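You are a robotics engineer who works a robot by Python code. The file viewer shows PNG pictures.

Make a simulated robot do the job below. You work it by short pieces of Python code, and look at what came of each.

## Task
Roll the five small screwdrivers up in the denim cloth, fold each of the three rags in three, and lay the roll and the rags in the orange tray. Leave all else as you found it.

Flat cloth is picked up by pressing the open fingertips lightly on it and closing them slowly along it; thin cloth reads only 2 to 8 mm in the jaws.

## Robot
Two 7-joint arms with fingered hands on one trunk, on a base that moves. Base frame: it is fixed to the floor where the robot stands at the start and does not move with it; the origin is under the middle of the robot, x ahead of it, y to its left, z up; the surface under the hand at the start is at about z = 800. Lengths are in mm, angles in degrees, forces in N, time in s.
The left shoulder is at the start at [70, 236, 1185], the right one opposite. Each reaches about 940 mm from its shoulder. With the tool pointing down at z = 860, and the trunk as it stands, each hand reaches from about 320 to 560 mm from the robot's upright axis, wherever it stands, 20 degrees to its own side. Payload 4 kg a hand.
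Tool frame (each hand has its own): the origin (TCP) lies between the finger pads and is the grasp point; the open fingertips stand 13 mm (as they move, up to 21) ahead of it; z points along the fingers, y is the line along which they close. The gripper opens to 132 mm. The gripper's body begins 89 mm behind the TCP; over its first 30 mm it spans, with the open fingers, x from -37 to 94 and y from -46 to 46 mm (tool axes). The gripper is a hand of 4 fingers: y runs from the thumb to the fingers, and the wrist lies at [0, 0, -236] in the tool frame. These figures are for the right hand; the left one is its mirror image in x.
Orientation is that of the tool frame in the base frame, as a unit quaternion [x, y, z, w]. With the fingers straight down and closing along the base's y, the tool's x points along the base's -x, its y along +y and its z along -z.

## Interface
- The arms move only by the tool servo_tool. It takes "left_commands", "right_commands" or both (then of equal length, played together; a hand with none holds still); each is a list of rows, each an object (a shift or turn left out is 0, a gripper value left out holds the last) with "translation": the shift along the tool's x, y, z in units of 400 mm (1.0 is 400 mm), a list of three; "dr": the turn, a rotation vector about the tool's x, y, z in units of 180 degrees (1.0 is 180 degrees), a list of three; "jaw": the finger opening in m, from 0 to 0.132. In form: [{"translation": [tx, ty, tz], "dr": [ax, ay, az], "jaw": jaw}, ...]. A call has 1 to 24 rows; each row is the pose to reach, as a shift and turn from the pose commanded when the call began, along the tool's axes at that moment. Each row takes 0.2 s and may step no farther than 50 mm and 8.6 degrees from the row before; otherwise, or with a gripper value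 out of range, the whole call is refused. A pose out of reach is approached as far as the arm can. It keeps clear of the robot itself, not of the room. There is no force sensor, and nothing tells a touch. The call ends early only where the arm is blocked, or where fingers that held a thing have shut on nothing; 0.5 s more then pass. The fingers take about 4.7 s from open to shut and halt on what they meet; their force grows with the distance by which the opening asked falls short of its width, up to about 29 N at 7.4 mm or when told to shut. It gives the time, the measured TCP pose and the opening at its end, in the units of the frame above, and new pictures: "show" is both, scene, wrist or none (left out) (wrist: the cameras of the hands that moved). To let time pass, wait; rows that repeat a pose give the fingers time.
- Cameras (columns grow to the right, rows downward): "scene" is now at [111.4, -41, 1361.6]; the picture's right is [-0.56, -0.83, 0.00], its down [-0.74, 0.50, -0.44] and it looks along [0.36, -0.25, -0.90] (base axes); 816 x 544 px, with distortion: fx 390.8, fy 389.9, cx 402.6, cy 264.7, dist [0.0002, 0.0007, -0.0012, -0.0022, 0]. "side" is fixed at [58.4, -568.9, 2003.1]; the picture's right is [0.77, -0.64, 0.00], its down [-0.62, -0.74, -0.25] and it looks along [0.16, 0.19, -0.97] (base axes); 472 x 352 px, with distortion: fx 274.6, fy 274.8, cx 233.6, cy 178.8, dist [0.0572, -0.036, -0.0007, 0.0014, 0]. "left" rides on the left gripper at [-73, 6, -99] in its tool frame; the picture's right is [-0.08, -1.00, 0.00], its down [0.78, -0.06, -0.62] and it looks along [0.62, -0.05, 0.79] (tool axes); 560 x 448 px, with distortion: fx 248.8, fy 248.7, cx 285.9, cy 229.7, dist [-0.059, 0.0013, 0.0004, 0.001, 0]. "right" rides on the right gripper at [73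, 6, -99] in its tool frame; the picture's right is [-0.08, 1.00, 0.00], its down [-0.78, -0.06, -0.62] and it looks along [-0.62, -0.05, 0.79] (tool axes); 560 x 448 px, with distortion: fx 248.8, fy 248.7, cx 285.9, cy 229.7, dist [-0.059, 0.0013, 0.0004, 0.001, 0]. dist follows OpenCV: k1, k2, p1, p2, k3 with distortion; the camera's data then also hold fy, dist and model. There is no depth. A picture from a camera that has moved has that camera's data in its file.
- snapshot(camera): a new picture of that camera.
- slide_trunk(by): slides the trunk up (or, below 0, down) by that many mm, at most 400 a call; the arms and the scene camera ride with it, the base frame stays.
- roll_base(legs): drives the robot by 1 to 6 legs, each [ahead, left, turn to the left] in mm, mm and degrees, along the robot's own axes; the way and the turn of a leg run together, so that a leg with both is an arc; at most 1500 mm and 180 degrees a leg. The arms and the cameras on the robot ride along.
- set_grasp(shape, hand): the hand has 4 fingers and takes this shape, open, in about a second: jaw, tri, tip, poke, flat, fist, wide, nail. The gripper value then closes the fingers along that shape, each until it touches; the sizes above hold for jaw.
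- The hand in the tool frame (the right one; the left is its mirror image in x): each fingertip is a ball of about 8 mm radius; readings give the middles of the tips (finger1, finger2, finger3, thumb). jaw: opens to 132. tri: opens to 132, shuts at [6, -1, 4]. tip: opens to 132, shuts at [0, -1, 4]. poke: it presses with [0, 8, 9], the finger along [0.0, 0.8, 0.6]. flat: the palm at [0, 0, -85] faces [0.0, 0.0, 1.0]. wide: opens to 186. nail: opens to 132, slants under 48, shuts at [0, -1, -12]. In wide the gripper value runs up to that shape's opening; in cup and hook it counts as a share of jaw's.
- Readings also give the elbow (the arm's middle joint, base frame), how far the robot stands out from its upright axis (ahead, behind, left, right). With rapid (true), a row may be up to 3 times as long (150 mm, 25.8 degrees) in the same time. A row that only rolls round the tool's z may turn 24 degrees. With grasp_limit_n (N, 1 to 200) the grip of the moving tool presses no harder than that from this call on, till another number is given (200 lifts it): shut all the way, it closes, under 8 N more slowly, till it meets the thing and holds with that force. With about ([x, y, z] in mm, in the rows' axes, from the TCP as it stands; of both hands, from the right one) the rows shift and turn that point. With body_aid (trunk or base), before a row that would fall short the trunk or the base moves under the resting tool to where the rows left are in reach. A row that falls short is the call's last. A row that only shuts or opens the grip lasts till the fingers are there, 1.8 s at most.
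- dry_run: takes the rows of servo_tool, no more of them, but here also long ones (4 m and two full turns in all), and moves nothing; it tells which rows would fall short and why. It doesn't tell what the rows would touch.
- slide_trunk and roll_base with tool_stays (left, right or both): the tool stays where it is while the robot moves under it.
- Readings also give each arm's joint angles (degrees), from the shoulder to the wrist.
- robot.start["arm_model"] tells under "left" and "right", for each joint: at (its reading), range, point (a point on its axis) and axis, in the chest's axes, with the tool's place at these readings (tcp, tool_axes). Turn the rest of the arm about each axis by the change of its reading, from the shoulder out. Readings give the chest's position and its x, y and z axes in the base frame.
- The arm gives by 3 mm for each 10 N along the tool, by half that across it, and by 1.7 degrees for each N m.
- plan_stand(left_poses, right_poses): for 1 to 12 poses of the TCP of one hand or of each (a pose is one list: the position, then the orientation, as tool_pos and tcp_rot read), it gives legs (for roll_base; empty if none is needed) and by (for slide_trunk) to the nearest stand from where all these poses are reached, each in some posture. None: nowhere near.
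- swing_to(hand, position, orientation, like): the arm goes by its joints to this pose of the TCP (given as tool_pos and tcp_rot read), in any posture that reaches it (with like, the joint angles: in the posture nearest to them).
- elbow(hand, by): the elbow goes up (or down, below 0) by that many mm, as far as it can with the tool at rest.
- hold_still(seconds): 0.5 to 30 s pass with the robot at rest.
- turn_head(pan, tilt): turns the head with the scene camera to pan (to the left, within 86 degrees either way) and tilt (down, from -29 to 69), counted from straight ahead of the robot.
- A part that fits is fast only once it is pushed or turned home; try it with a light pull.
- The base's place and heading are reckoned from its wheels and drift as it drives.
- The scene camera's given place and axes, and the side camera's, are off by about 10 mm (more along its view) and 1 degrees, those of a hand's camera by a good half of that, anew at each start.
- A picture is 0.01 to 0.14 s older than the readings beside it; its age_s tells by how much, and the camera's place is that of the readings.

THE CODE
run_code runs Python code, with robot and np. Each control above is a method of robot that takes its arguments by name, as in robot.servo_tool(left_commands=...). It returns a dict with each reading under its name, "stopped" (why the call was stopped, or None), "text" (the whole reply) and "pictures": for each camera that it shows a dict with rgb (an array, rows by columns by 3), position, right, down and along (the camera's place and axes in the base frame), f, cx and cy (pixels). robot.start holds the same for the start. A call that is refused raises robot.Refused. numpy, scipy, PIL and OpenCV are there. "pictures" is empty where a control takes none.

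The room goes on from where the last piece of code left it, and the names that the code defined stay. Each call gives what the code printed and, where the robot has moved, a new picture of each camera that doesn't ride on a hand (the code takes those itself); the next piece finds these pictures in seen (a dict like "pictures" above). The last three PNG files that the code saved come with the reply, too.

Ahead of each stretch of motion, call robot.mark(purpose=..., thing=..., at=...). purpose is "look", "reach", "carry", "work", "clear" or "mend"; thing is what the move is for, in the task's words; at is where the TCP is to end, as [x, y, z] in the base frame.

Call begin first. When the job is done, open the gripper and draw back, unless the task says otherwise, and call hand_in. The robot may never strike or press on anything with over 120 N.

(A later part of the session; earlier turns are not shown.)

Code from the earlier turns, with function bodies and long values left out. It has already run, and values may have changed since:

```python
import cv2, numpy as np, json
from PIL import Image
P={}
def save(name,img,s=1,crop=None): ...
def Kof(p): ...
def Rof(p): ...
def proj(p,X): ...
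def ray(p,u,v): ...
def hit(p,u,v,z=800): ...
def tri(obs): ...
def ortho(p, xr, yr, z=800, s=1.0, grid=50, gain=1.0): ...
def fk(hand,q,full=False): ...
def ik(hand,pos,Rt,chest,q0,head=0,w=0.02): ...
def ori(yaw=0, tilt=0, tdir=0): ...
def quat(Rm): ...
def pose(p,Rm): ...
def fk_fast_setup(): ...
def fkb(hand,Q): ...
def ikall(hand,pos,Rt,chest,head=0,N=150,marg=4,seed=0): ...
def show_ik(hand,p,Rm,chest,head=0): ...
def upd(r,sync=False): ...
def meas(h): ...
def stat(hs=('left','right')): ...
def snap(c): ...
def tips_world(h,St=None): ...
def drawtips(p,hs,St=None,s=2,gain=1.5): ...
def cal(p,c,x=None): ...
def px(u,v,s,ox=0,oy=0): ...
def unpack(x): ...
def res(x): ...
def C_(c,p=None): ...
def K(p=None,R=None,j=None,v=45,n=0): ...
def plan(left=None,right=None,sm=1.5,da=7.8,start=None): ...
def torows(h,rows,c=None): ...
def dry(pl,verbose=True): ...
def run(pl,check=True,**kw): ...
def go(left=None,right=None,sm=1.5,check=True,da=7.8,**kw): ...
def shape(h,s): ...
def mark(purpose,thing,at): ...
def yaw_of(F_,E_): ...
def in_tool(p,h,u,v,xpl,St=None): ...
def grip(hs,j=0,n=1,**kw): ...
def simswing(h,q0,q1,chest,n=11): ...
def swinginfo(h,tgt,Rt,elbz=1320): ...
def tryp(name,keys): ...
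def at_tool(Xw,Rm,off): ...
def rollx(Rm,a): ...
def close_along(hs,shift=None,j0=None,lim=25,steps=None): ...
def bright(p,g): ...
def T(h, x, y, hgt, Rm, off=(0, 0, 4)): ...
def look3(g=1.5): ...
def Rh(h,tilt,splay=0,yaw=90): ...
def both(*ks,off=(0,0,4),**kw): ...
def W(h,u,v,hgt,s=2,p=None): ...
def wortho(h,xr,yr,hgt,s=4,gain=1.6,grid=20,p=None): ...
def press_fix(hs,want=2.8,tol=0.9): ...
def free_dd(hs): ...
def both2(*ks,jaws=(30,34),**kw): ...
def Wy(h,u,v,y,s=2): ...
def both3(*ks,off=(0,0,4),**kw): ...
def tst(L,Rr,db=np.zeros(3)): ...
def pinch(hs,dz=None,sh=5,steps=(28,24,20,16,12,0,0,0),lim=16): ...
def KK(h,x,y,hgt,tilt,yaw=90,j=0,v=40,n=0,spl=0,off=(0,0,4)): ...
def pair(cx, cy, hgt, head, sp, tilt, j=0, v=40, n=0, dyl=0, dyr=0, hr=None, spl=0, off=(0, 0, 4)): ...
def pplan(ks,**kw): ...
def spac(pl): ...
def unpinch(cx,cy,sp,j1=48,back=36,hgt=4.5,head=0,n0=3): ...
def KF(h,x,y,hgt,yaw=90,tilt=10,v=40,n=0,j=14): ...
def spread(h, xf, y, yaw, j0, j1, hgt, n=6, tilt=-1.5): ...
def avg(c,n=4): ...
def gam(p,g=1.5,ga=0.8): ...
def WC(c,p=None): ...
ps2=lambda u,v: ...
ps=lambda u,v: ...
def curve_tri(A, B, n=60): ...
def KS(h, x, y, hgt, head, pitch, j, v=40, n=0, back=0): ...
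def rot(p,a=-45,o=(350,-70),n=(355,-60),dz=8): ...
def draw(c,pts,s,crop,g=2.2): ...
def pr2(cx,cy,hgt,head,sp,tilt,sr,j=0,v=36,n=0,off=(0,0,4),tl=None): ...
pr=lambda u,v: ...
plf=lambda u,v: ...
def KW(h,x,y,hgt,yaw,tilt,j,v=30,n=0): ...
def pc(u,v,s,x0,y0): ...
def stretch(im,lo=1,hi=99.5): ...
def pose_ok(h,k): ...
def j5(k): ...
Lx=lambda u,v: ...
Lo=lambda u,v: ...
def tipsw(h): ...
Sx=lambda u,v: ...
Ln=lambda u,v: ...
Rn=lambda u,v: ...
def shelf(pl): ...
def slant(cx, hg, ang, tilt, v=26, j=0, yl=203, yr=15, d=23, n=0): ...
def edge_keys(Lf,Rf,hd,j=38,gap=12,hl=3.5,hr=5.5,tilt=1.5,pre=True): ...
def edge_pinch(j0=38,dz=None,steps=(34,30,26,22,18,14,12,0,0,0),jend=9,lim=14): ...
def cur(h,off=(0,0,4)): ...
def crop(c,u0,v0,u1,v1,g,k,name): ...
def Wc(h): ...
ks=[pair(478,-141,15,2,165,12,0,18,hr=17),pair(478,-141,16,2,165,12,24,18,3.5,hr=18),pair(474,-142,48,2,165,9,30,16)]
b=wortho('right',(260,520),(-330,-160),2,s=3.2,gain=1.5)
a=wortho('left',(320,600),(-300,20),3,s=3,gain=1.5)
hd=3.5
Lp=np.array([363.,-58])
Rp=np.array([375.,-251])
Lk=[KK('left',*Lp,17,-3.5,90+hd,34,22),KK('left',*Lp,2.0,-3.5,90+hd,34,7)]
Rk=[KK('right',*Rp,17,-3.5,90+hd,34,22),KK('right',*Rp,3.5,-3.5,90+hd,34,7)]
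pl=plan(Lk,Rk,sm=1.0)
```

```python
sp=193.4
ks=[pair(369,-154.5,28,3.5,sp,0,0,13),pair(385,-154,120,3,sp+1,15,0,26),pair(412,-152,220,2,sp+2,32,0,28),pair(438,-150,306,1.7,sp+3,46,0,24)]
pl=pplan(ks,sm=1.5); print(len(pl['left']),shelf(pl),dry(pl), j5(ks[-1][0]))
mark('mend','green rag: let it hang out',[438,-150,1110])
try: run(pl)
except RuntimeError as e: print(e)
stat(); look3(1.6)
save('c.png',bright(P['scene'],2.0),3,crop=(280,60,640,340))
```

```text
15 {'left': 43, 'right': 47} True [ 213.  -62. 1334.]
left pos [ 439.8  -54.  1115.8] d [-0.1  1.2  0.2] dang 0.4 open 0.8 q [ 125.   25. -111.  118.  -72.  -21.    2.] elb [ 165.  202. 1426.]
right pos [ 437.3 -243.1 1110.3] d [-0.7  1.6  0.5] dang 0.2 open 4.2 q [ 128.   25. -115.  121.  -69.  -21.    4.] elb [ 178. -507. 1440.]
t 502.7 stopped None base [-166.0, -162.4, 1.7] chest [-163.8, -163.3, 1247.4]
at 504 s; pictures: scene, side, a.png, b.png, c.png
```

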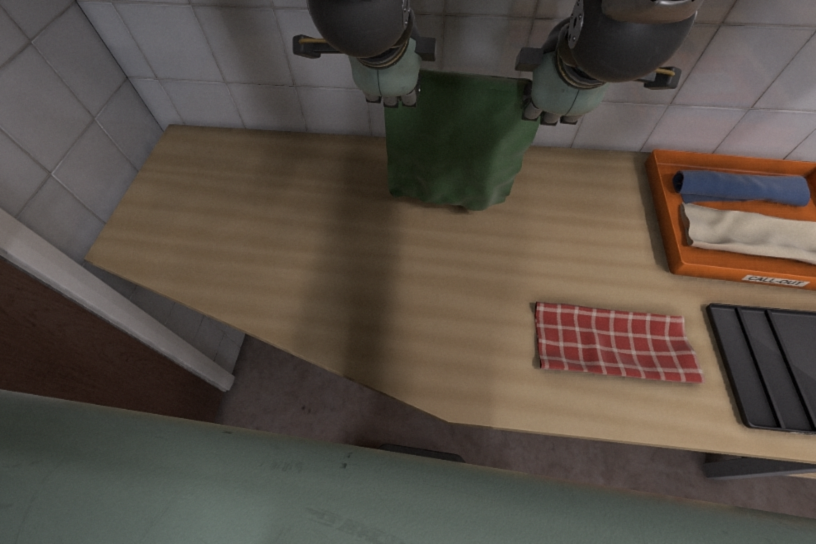

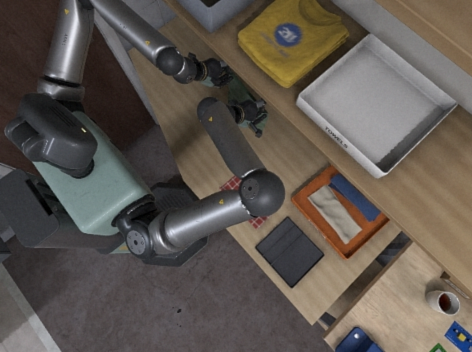

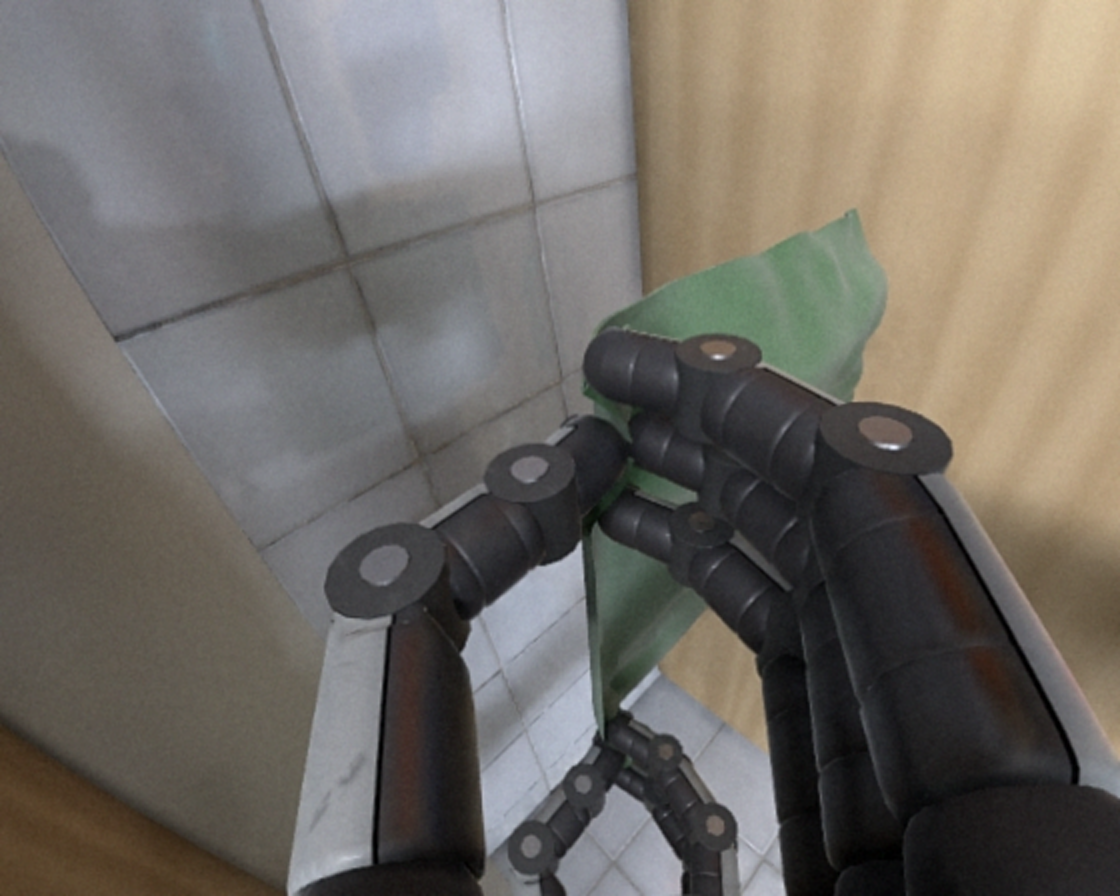

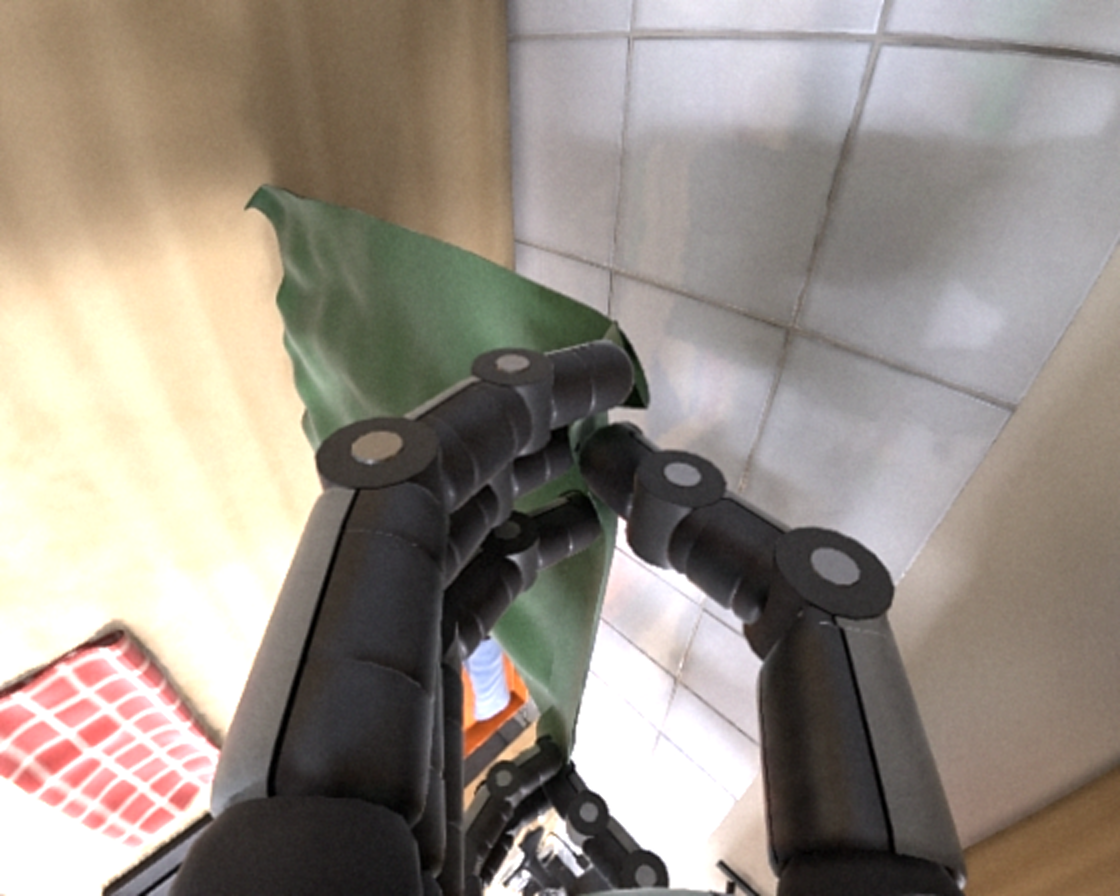

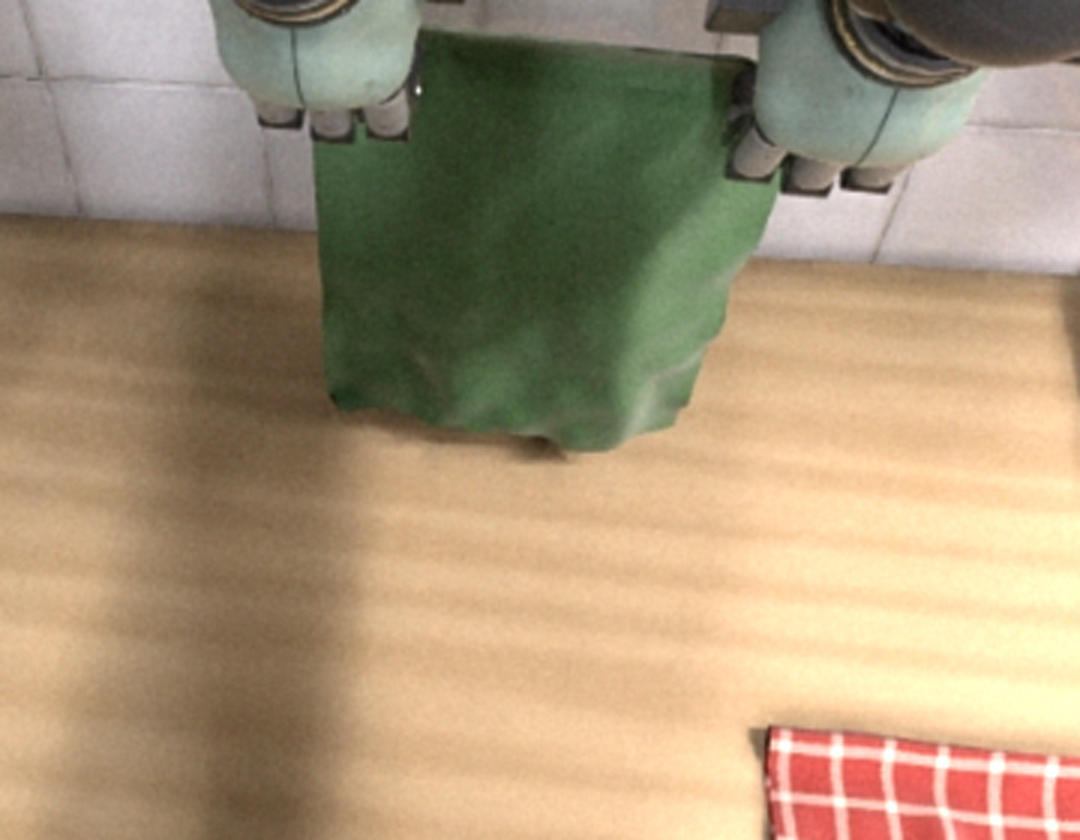

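```python
sc=C_('scene')
print('L',tri([(sc,280+333/3,60+397/3),(Wc('left'),123,104)]))
print('R',tri([(sc,280+686/3,60+407/3),(Wc('right'),428,105)]),tri([(sc,280+676/3,60+424/3),(Wc('right'),428,105)]))
for u,v in[(333,397),(345,412),(540,435),(590,450),(676,424)]: print(hit(sc,280+u/3,60+v/3,806).round())
crop('left',100,70,200,240,1.5,6,'a.png'); crop('right',370,85,470,210,1.3,7,'b.png')
```

```text
L (array([431.9, -32.1, 883.3]), array([2.6, 2.6]))
R (array([ 478.8, -249.7,  861.9]), array([1., 1.])) (array([ 484.7, -246.4,  840.5]), array([0.9, 0.9]))
[502. -17. 806.]
[489. -28. 806.]
[ 490. -163.  806.]
[ 483. -197.  806.]
[ 515. -253.  806.]
at 504 s; pictures: a.png, b.png
```

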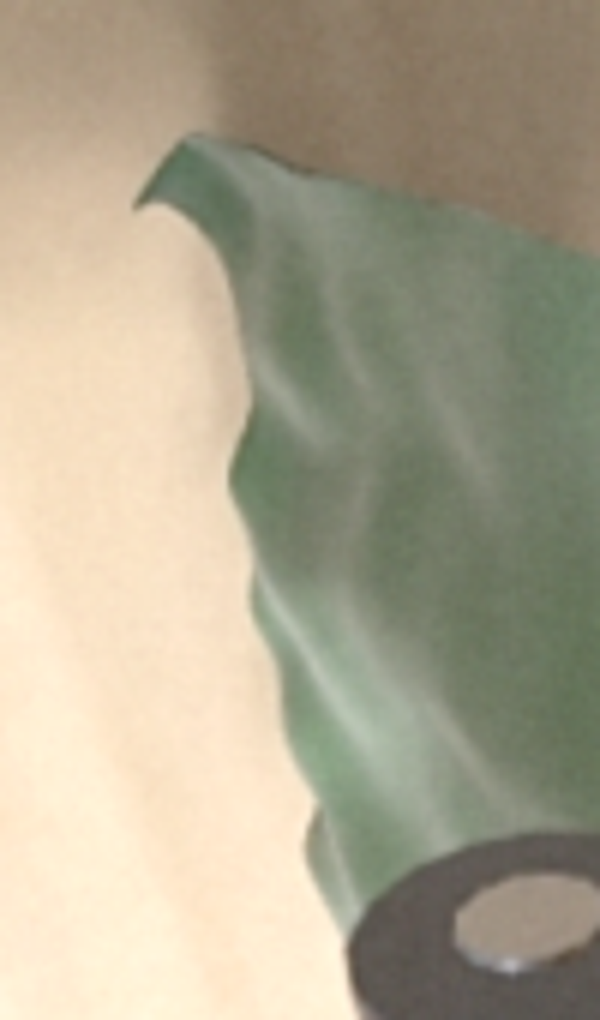

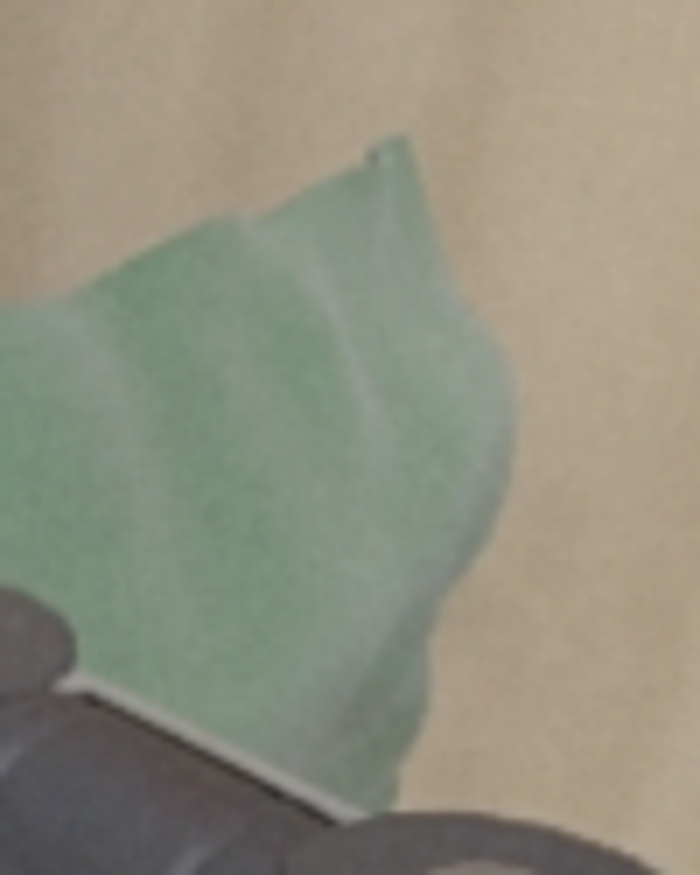

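```python
avg('scene',4); avg('left',3); avg('right',3)
crop('left',100,70,200,240,1.5,6,'a.png'); crop('right',370,85,470,210,1.3,7,'b.png')
crop('scene',370,150,540,230,1.8,7,'c.png')
```

```text
at 504 s; pictures: a.png, b.png, c.png
```

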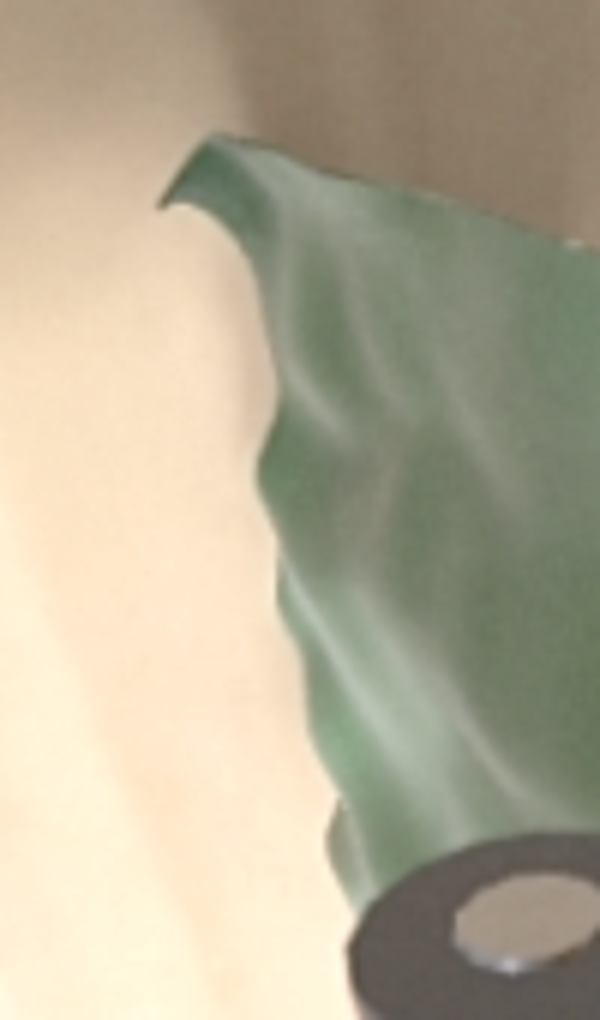

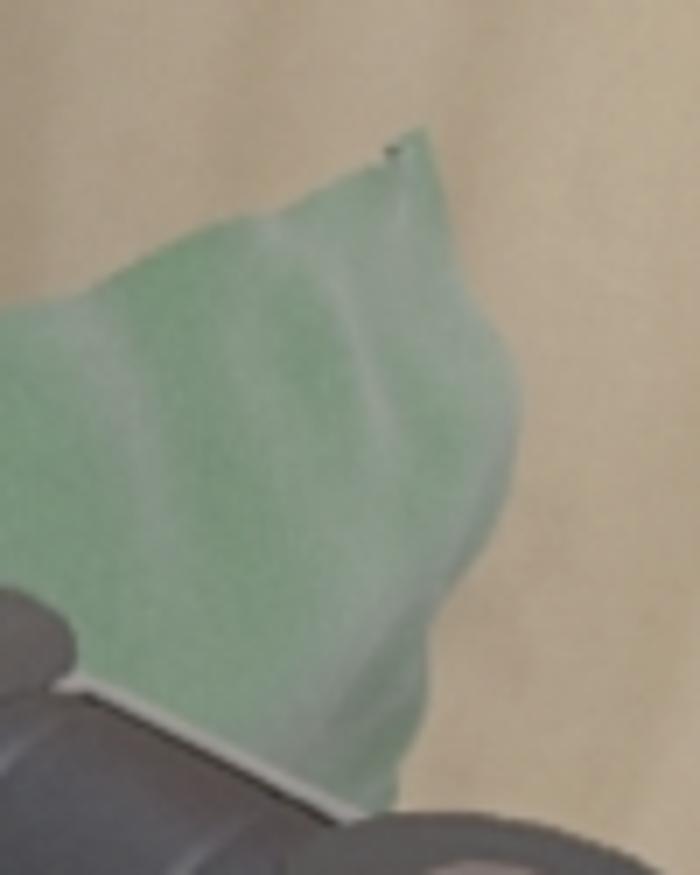

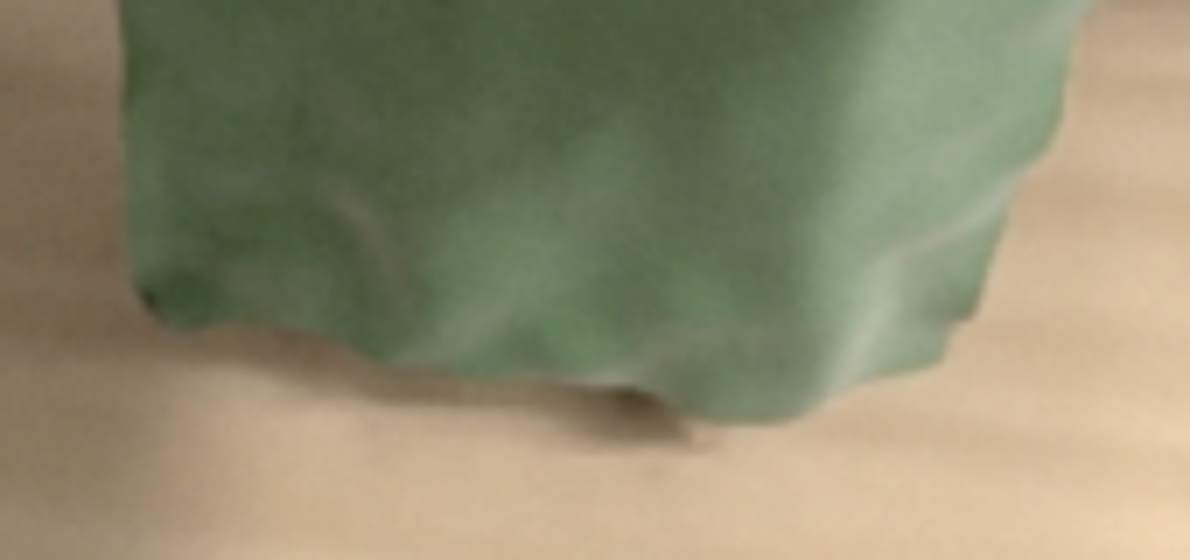

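```python
sp=196
ks=[pair(412,-150,290,1.7,sp,41,0,20),pair(378,-150,258,1.7,sp,34,0,24),pair(318,-150,198,1.7,sp,22,0,28),pair(248,-150,122,1.7,sp,11,0,28),pair(196,-150,55,1.7,sp,2,0,24),pair(174,-150,13,1.7,sp-1,-3,0,14)]
pl=pplan(ks,sm=1.5); print(len(pl['left']),shelf(pl),dry(pl))
mark('mend','green rag: lay it flat',[174,-150,817])
try: run(pl)
except RuntimeError as e: print(e)
stat(); look3(1.6)
save('c.png',ortho(C_('scene'),(80,540),(-350,40),z=806,s=2.2,gain=1.8))
```

```text
19 {'left': 46, 'right': 52} True
left pos [178.6 -54.2 823.6] d [-0.4  1.6 -0.2] dang 0.3 open 0.8 q [  97.   22. -122.  125.  -62.   -8.    8.] elb [ 221.  192. 1272.]
right pos [ 176.3 -242.7  818.7] d [-0.8  1.3  0.7] dang 0.4 open 0.8 q [  98.   19. -124.  125.  -60.   -8.   11.] elb [ 248. -476. 1276.]
t 508.5 stopped None base [-166.0, -162.4, 1.7] chest [-164.0, -163.5, 1248.5]
at 508 s; pictures: scene, side, a.png, b.png, c.png
```

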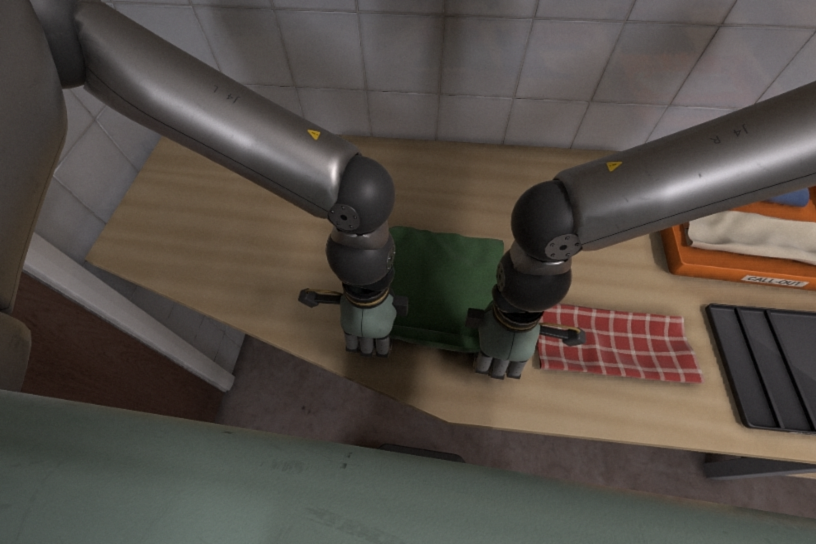

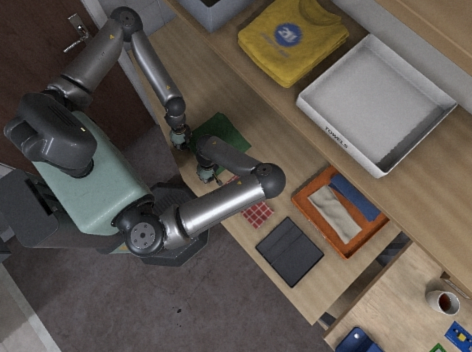

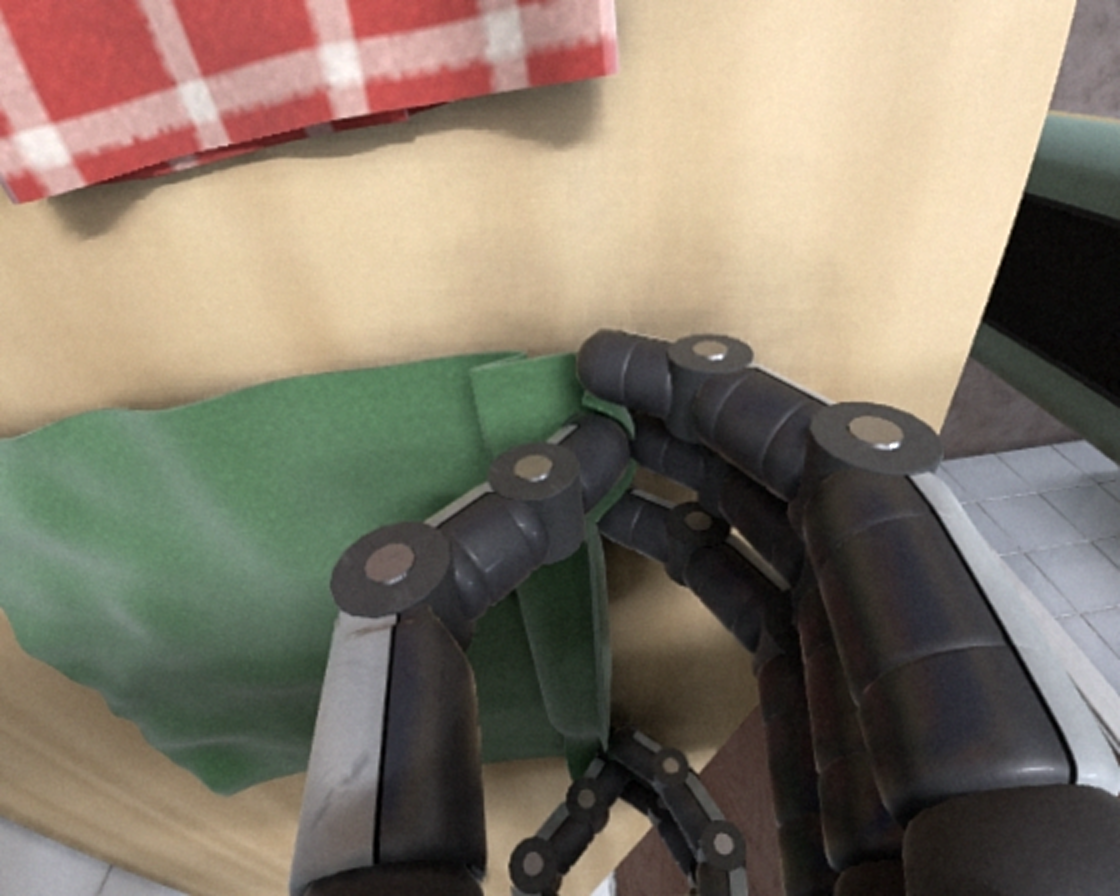

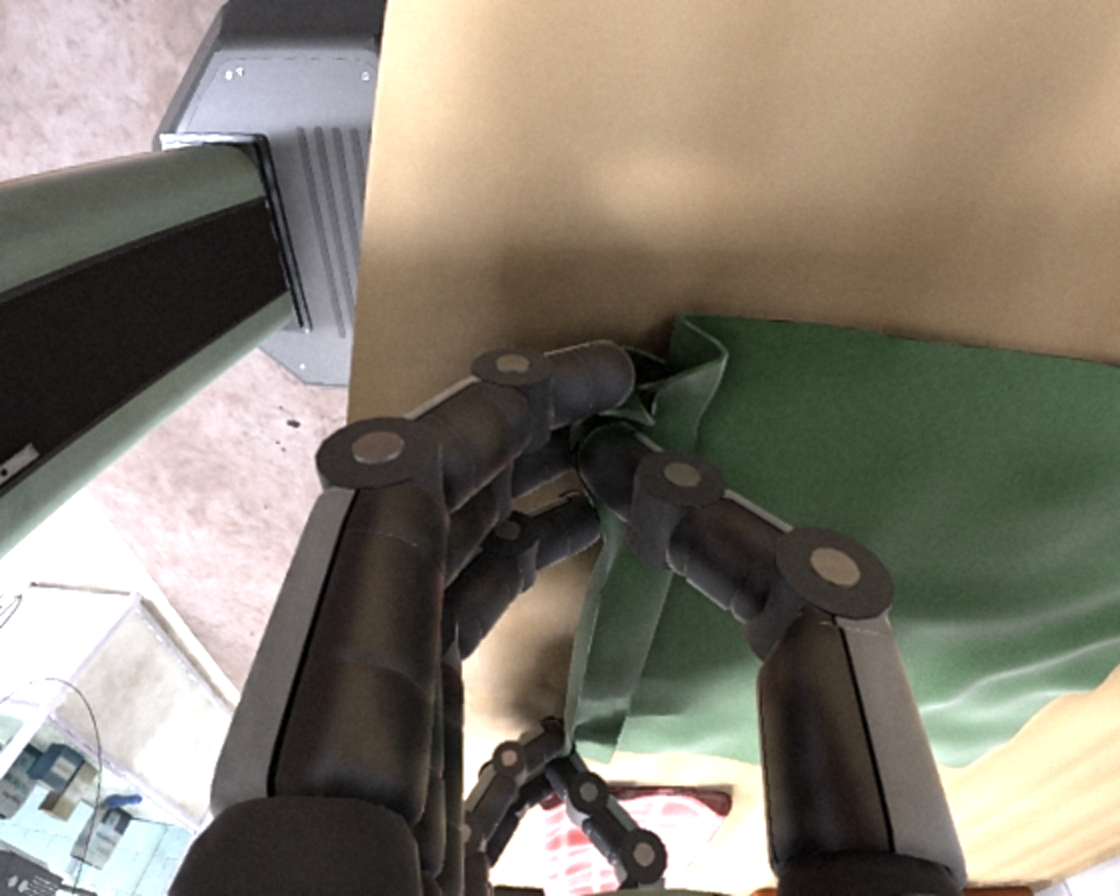

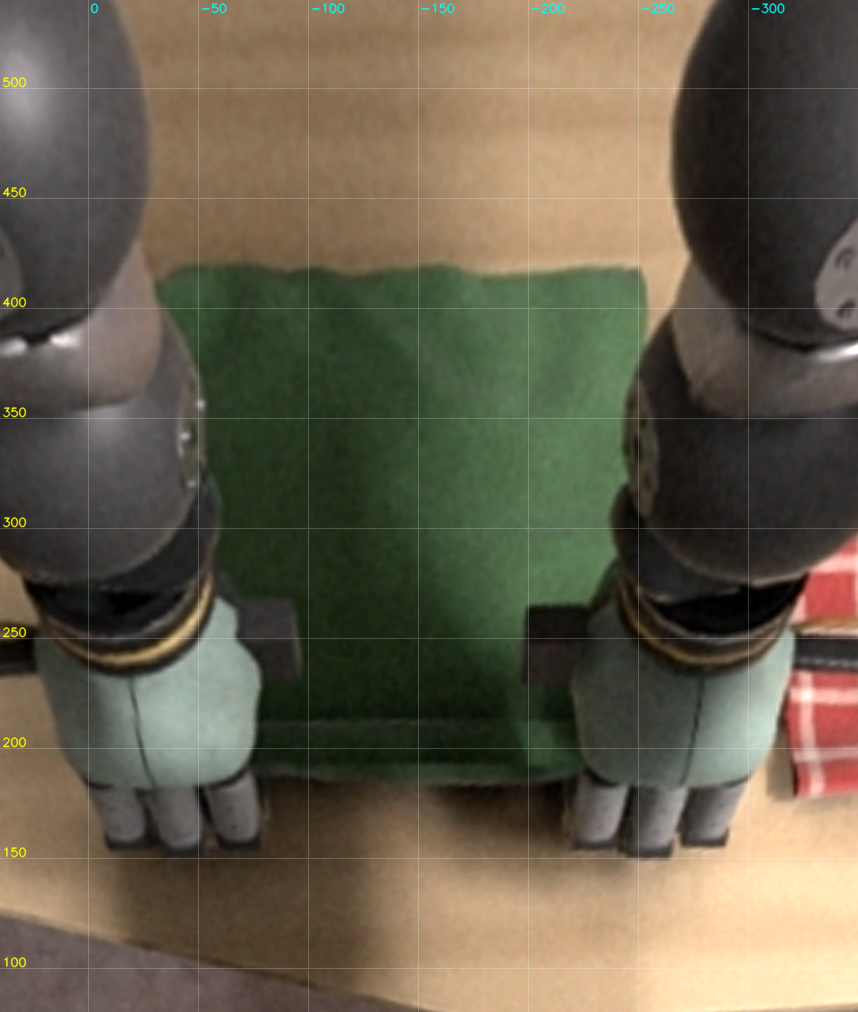

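```python
sp=195
ks=[pair(141,-150,12,1.7,sp,-3,0,12),pair(139,-150,7,1.7,sp,-3,14,10,2),pair(130,-150,6.5,1.7,sp,-3,28,10,2.5),pair(127,-150,30,1.7,sp,-3,34,14),pair(205,-148,40,1.7,176,-3.5,44,26)]
pl=pplan(ks,sm=1.0); print(len(pl['left']),shelf(pl),dry(pl))
mark('mend','green rag: draw the pleat out and let go',[205,-148,844])
try: run(pl)
except RuntimeError as e: print(e)
stat(); look3(1.6)
a=wortho('left',(80,440),(-150,10),2,s=2.8,gain=1.8); b=wortho('right',(80,440),(-310,-150),2,s=2.8,gain=1.5)
save('c.png',np.hstack([a,b]))
```

```text
13 {'left': 155, 'right': 162} True
left pos [210.1 -61.4 850.8] d [-0.2  1.9  0. ] dang 0.2 open 44.5 q [ 101.   22. -120.  121.  -63.   -1.    5.] elb [ 220.  190. 1296.]
right pos [ 207.5 -231.1  845.8] d [-0.4  1.4  0.8] dang 0.1 open 44.5 q [ 101.   20. -121.  122.  -61.   -2.    8.] elb [ 246. -477. 1297.]
t 511.5 stopped None base [-166.0, -162.4, 1.7] chest [-163.5, -163.7, 1249.0]
at 512 s; pictures: scene, side, a.png, b.png, c.png
```

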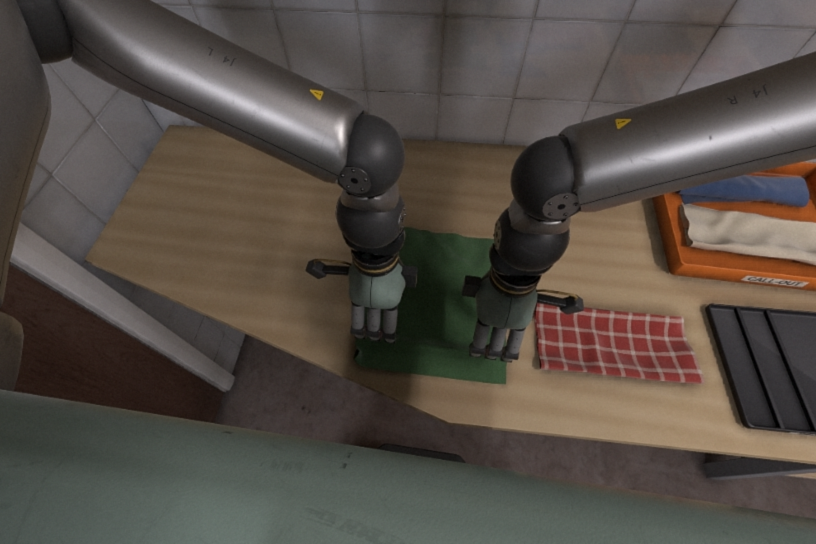

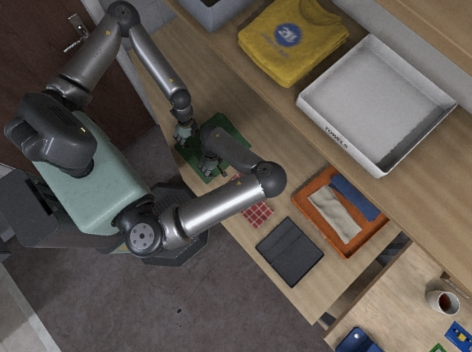

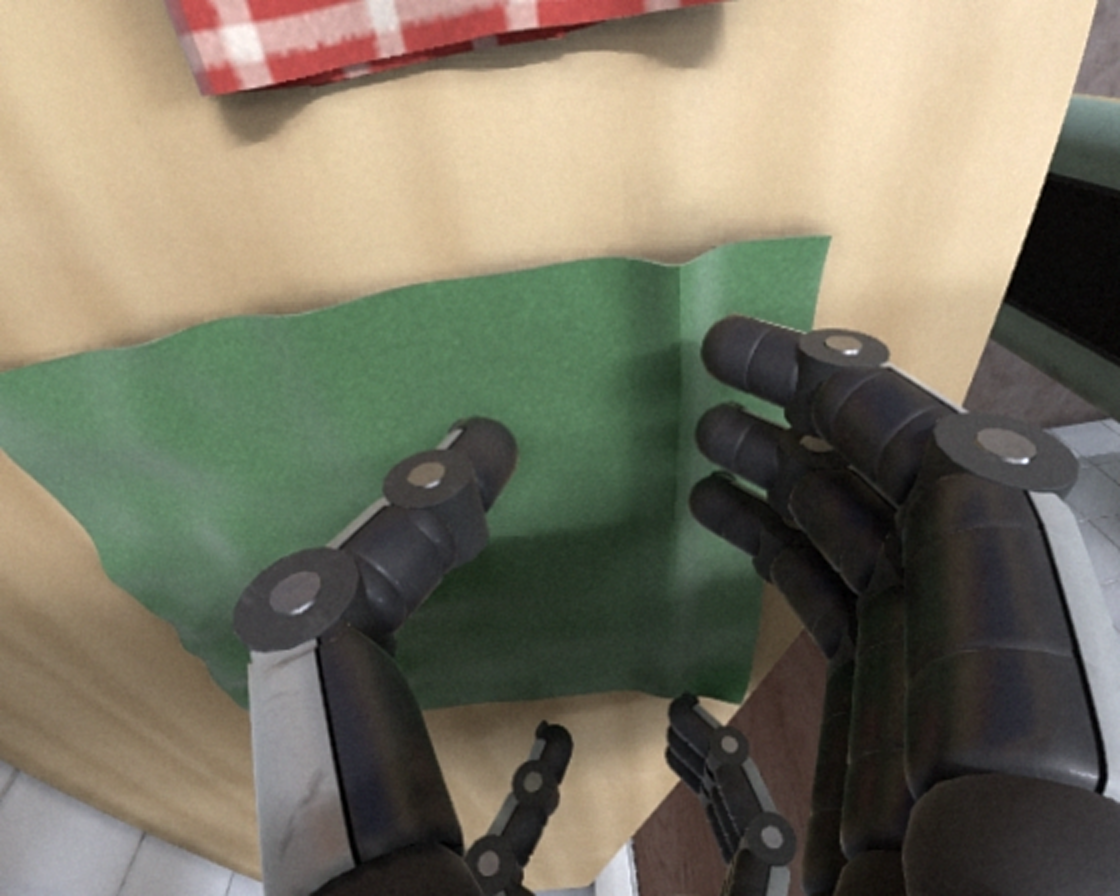

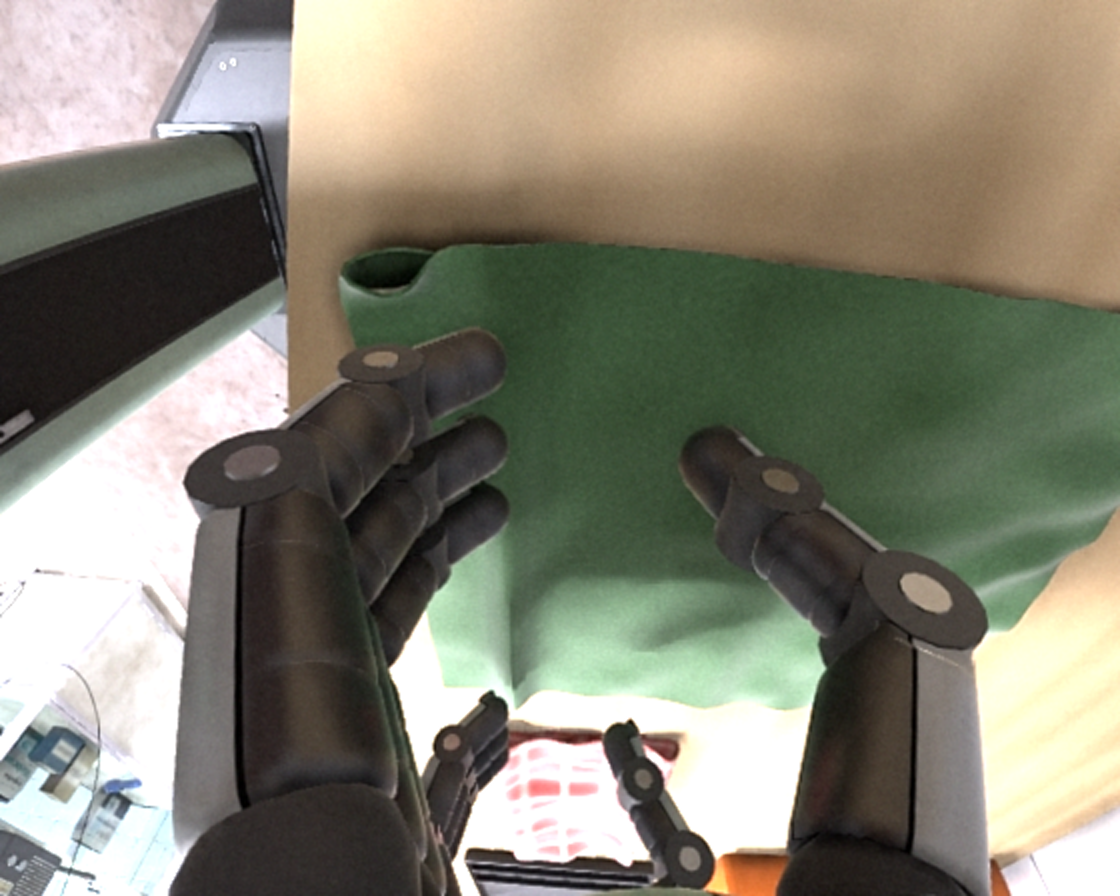

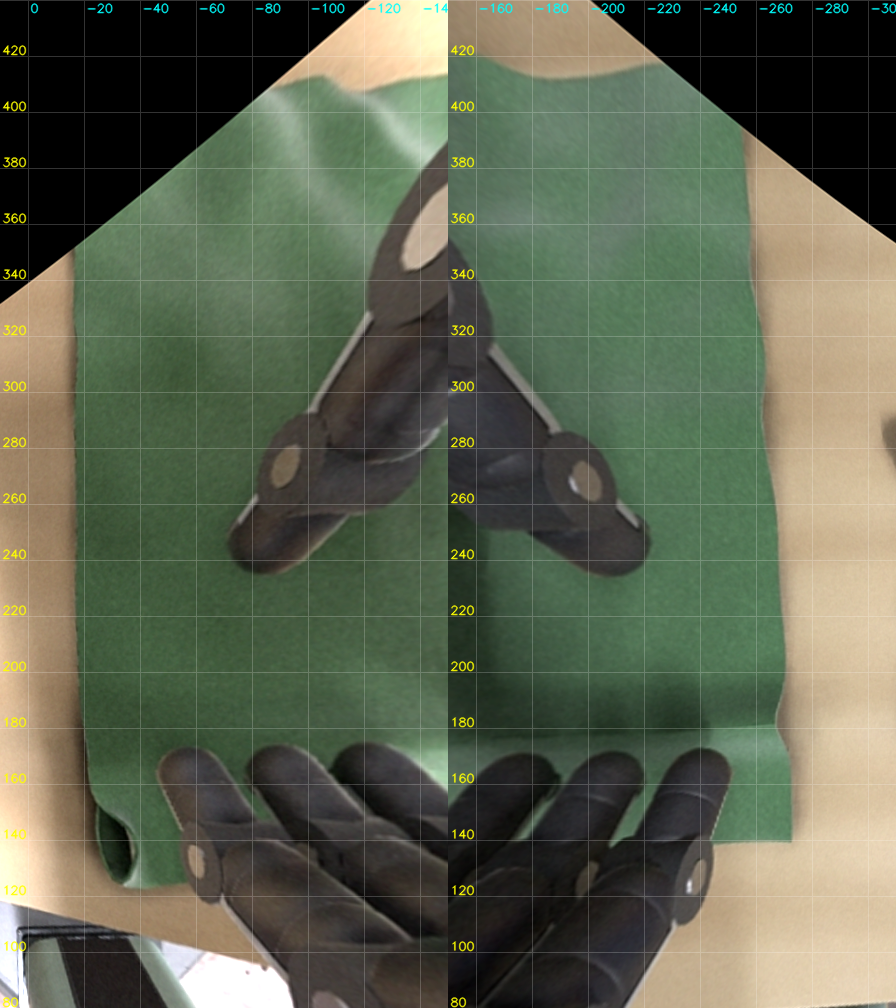

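```python
avg('left',4); avg('right',4); avg('scene',4)
crop('left',155,105,275,185,2.0,9,'b.png'); crop('right',290,100,430,180,1.4,8,'a.png'); crop('scene',340,320,530,400,2.0,6,'c.png')
```

```text
at 512 s; pictures: b.png, a.png, c.png
```

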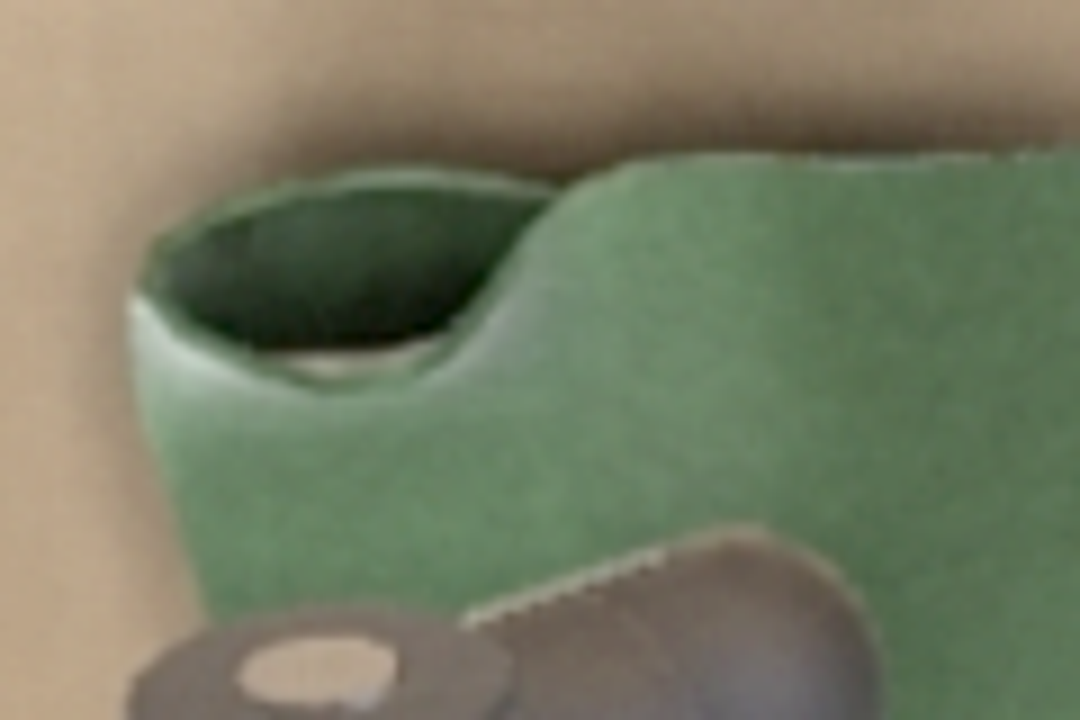

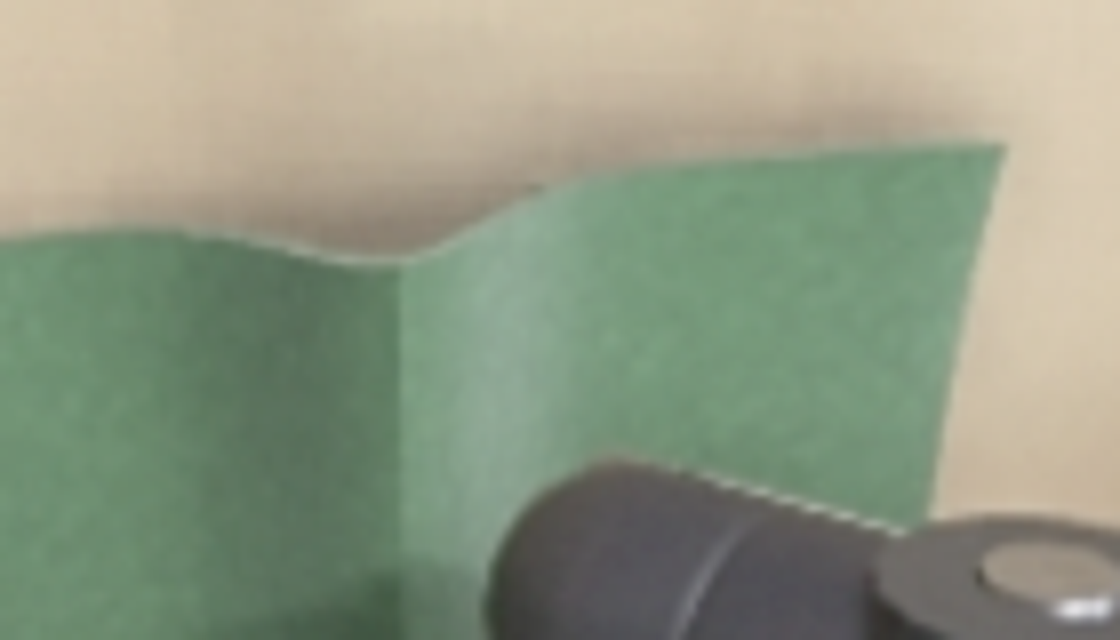

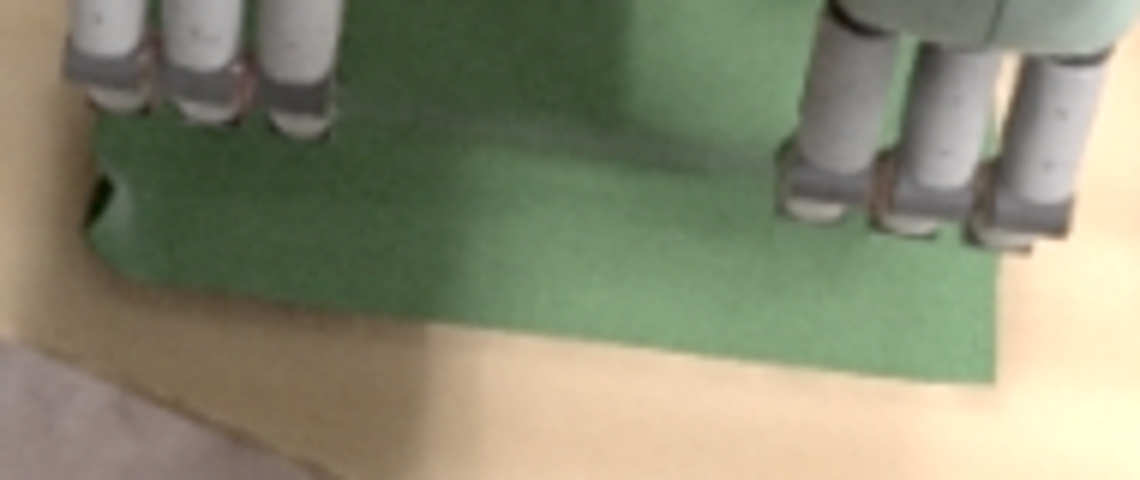

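```python
hd=2.5
Lp=np.array([221.,-51]); Rp=np.array([229.,-235])
Lk=[KK('left',*Lp,16,-3.5,90+hd,44,18),KK('left',*Lp,2.0,-3.5,90+hd,44,7)]
Rk=[KK('right',*Rp,16,-3.5,90+hd,44,18),KK('right',*Rp,3.5,-3.5,90+hd,44,7)]
pl=plan(Lk,Rk,sm=1.0); print(len(pl['left']),spac(pl),dry(pl))
mark('mend','green rag: pinch the third line',[225,-143,808])
try:
    run(pl); print(tipsw('left').round(),tipsw('right').round())
    pinch(['left','right'],dz={'left':0.7,'right':1.4},sh=0,steps=(40,36,32,28,24,20,16,12,0,0,0),lim=14)
except RuntimeError as e: print(e)
stat(); look3(1.7)
```

```text
5 [178, 182, 184, 184, 184] True
[[190. -27. 811.]
 [191. -50. 811.]
 [193. -73. 811.]
 [251. -47. 810.]] [[ 200. -257.  814.]
 [ 199. -235.  814.]
 [ 198. -211.  813.]
 [ 260. -232.  813.]]
left pos [228.2 -52.1 815. ] d [-0.7  2.2  1.5] dang 0.2 open 6.8 q [  97.   22. -122.  115.  -60.   -3.    0.] elb [ 221.  193. 1270.]
right pos [ 227.9 -229.9  811.9] d [-1.3  1.6  2. ] dang 0.1 open 7.2 q [  98.   18. -124.  115.  -58.   -2.    2.] elb [ 250. -468. 1277.]
t 518.0 stopped None base [-166.0, -162.4, 1.7] chest [-164.5, -163.0, 1246.4]
at 518 s; pictures: scene, side, a.png, b.png
```

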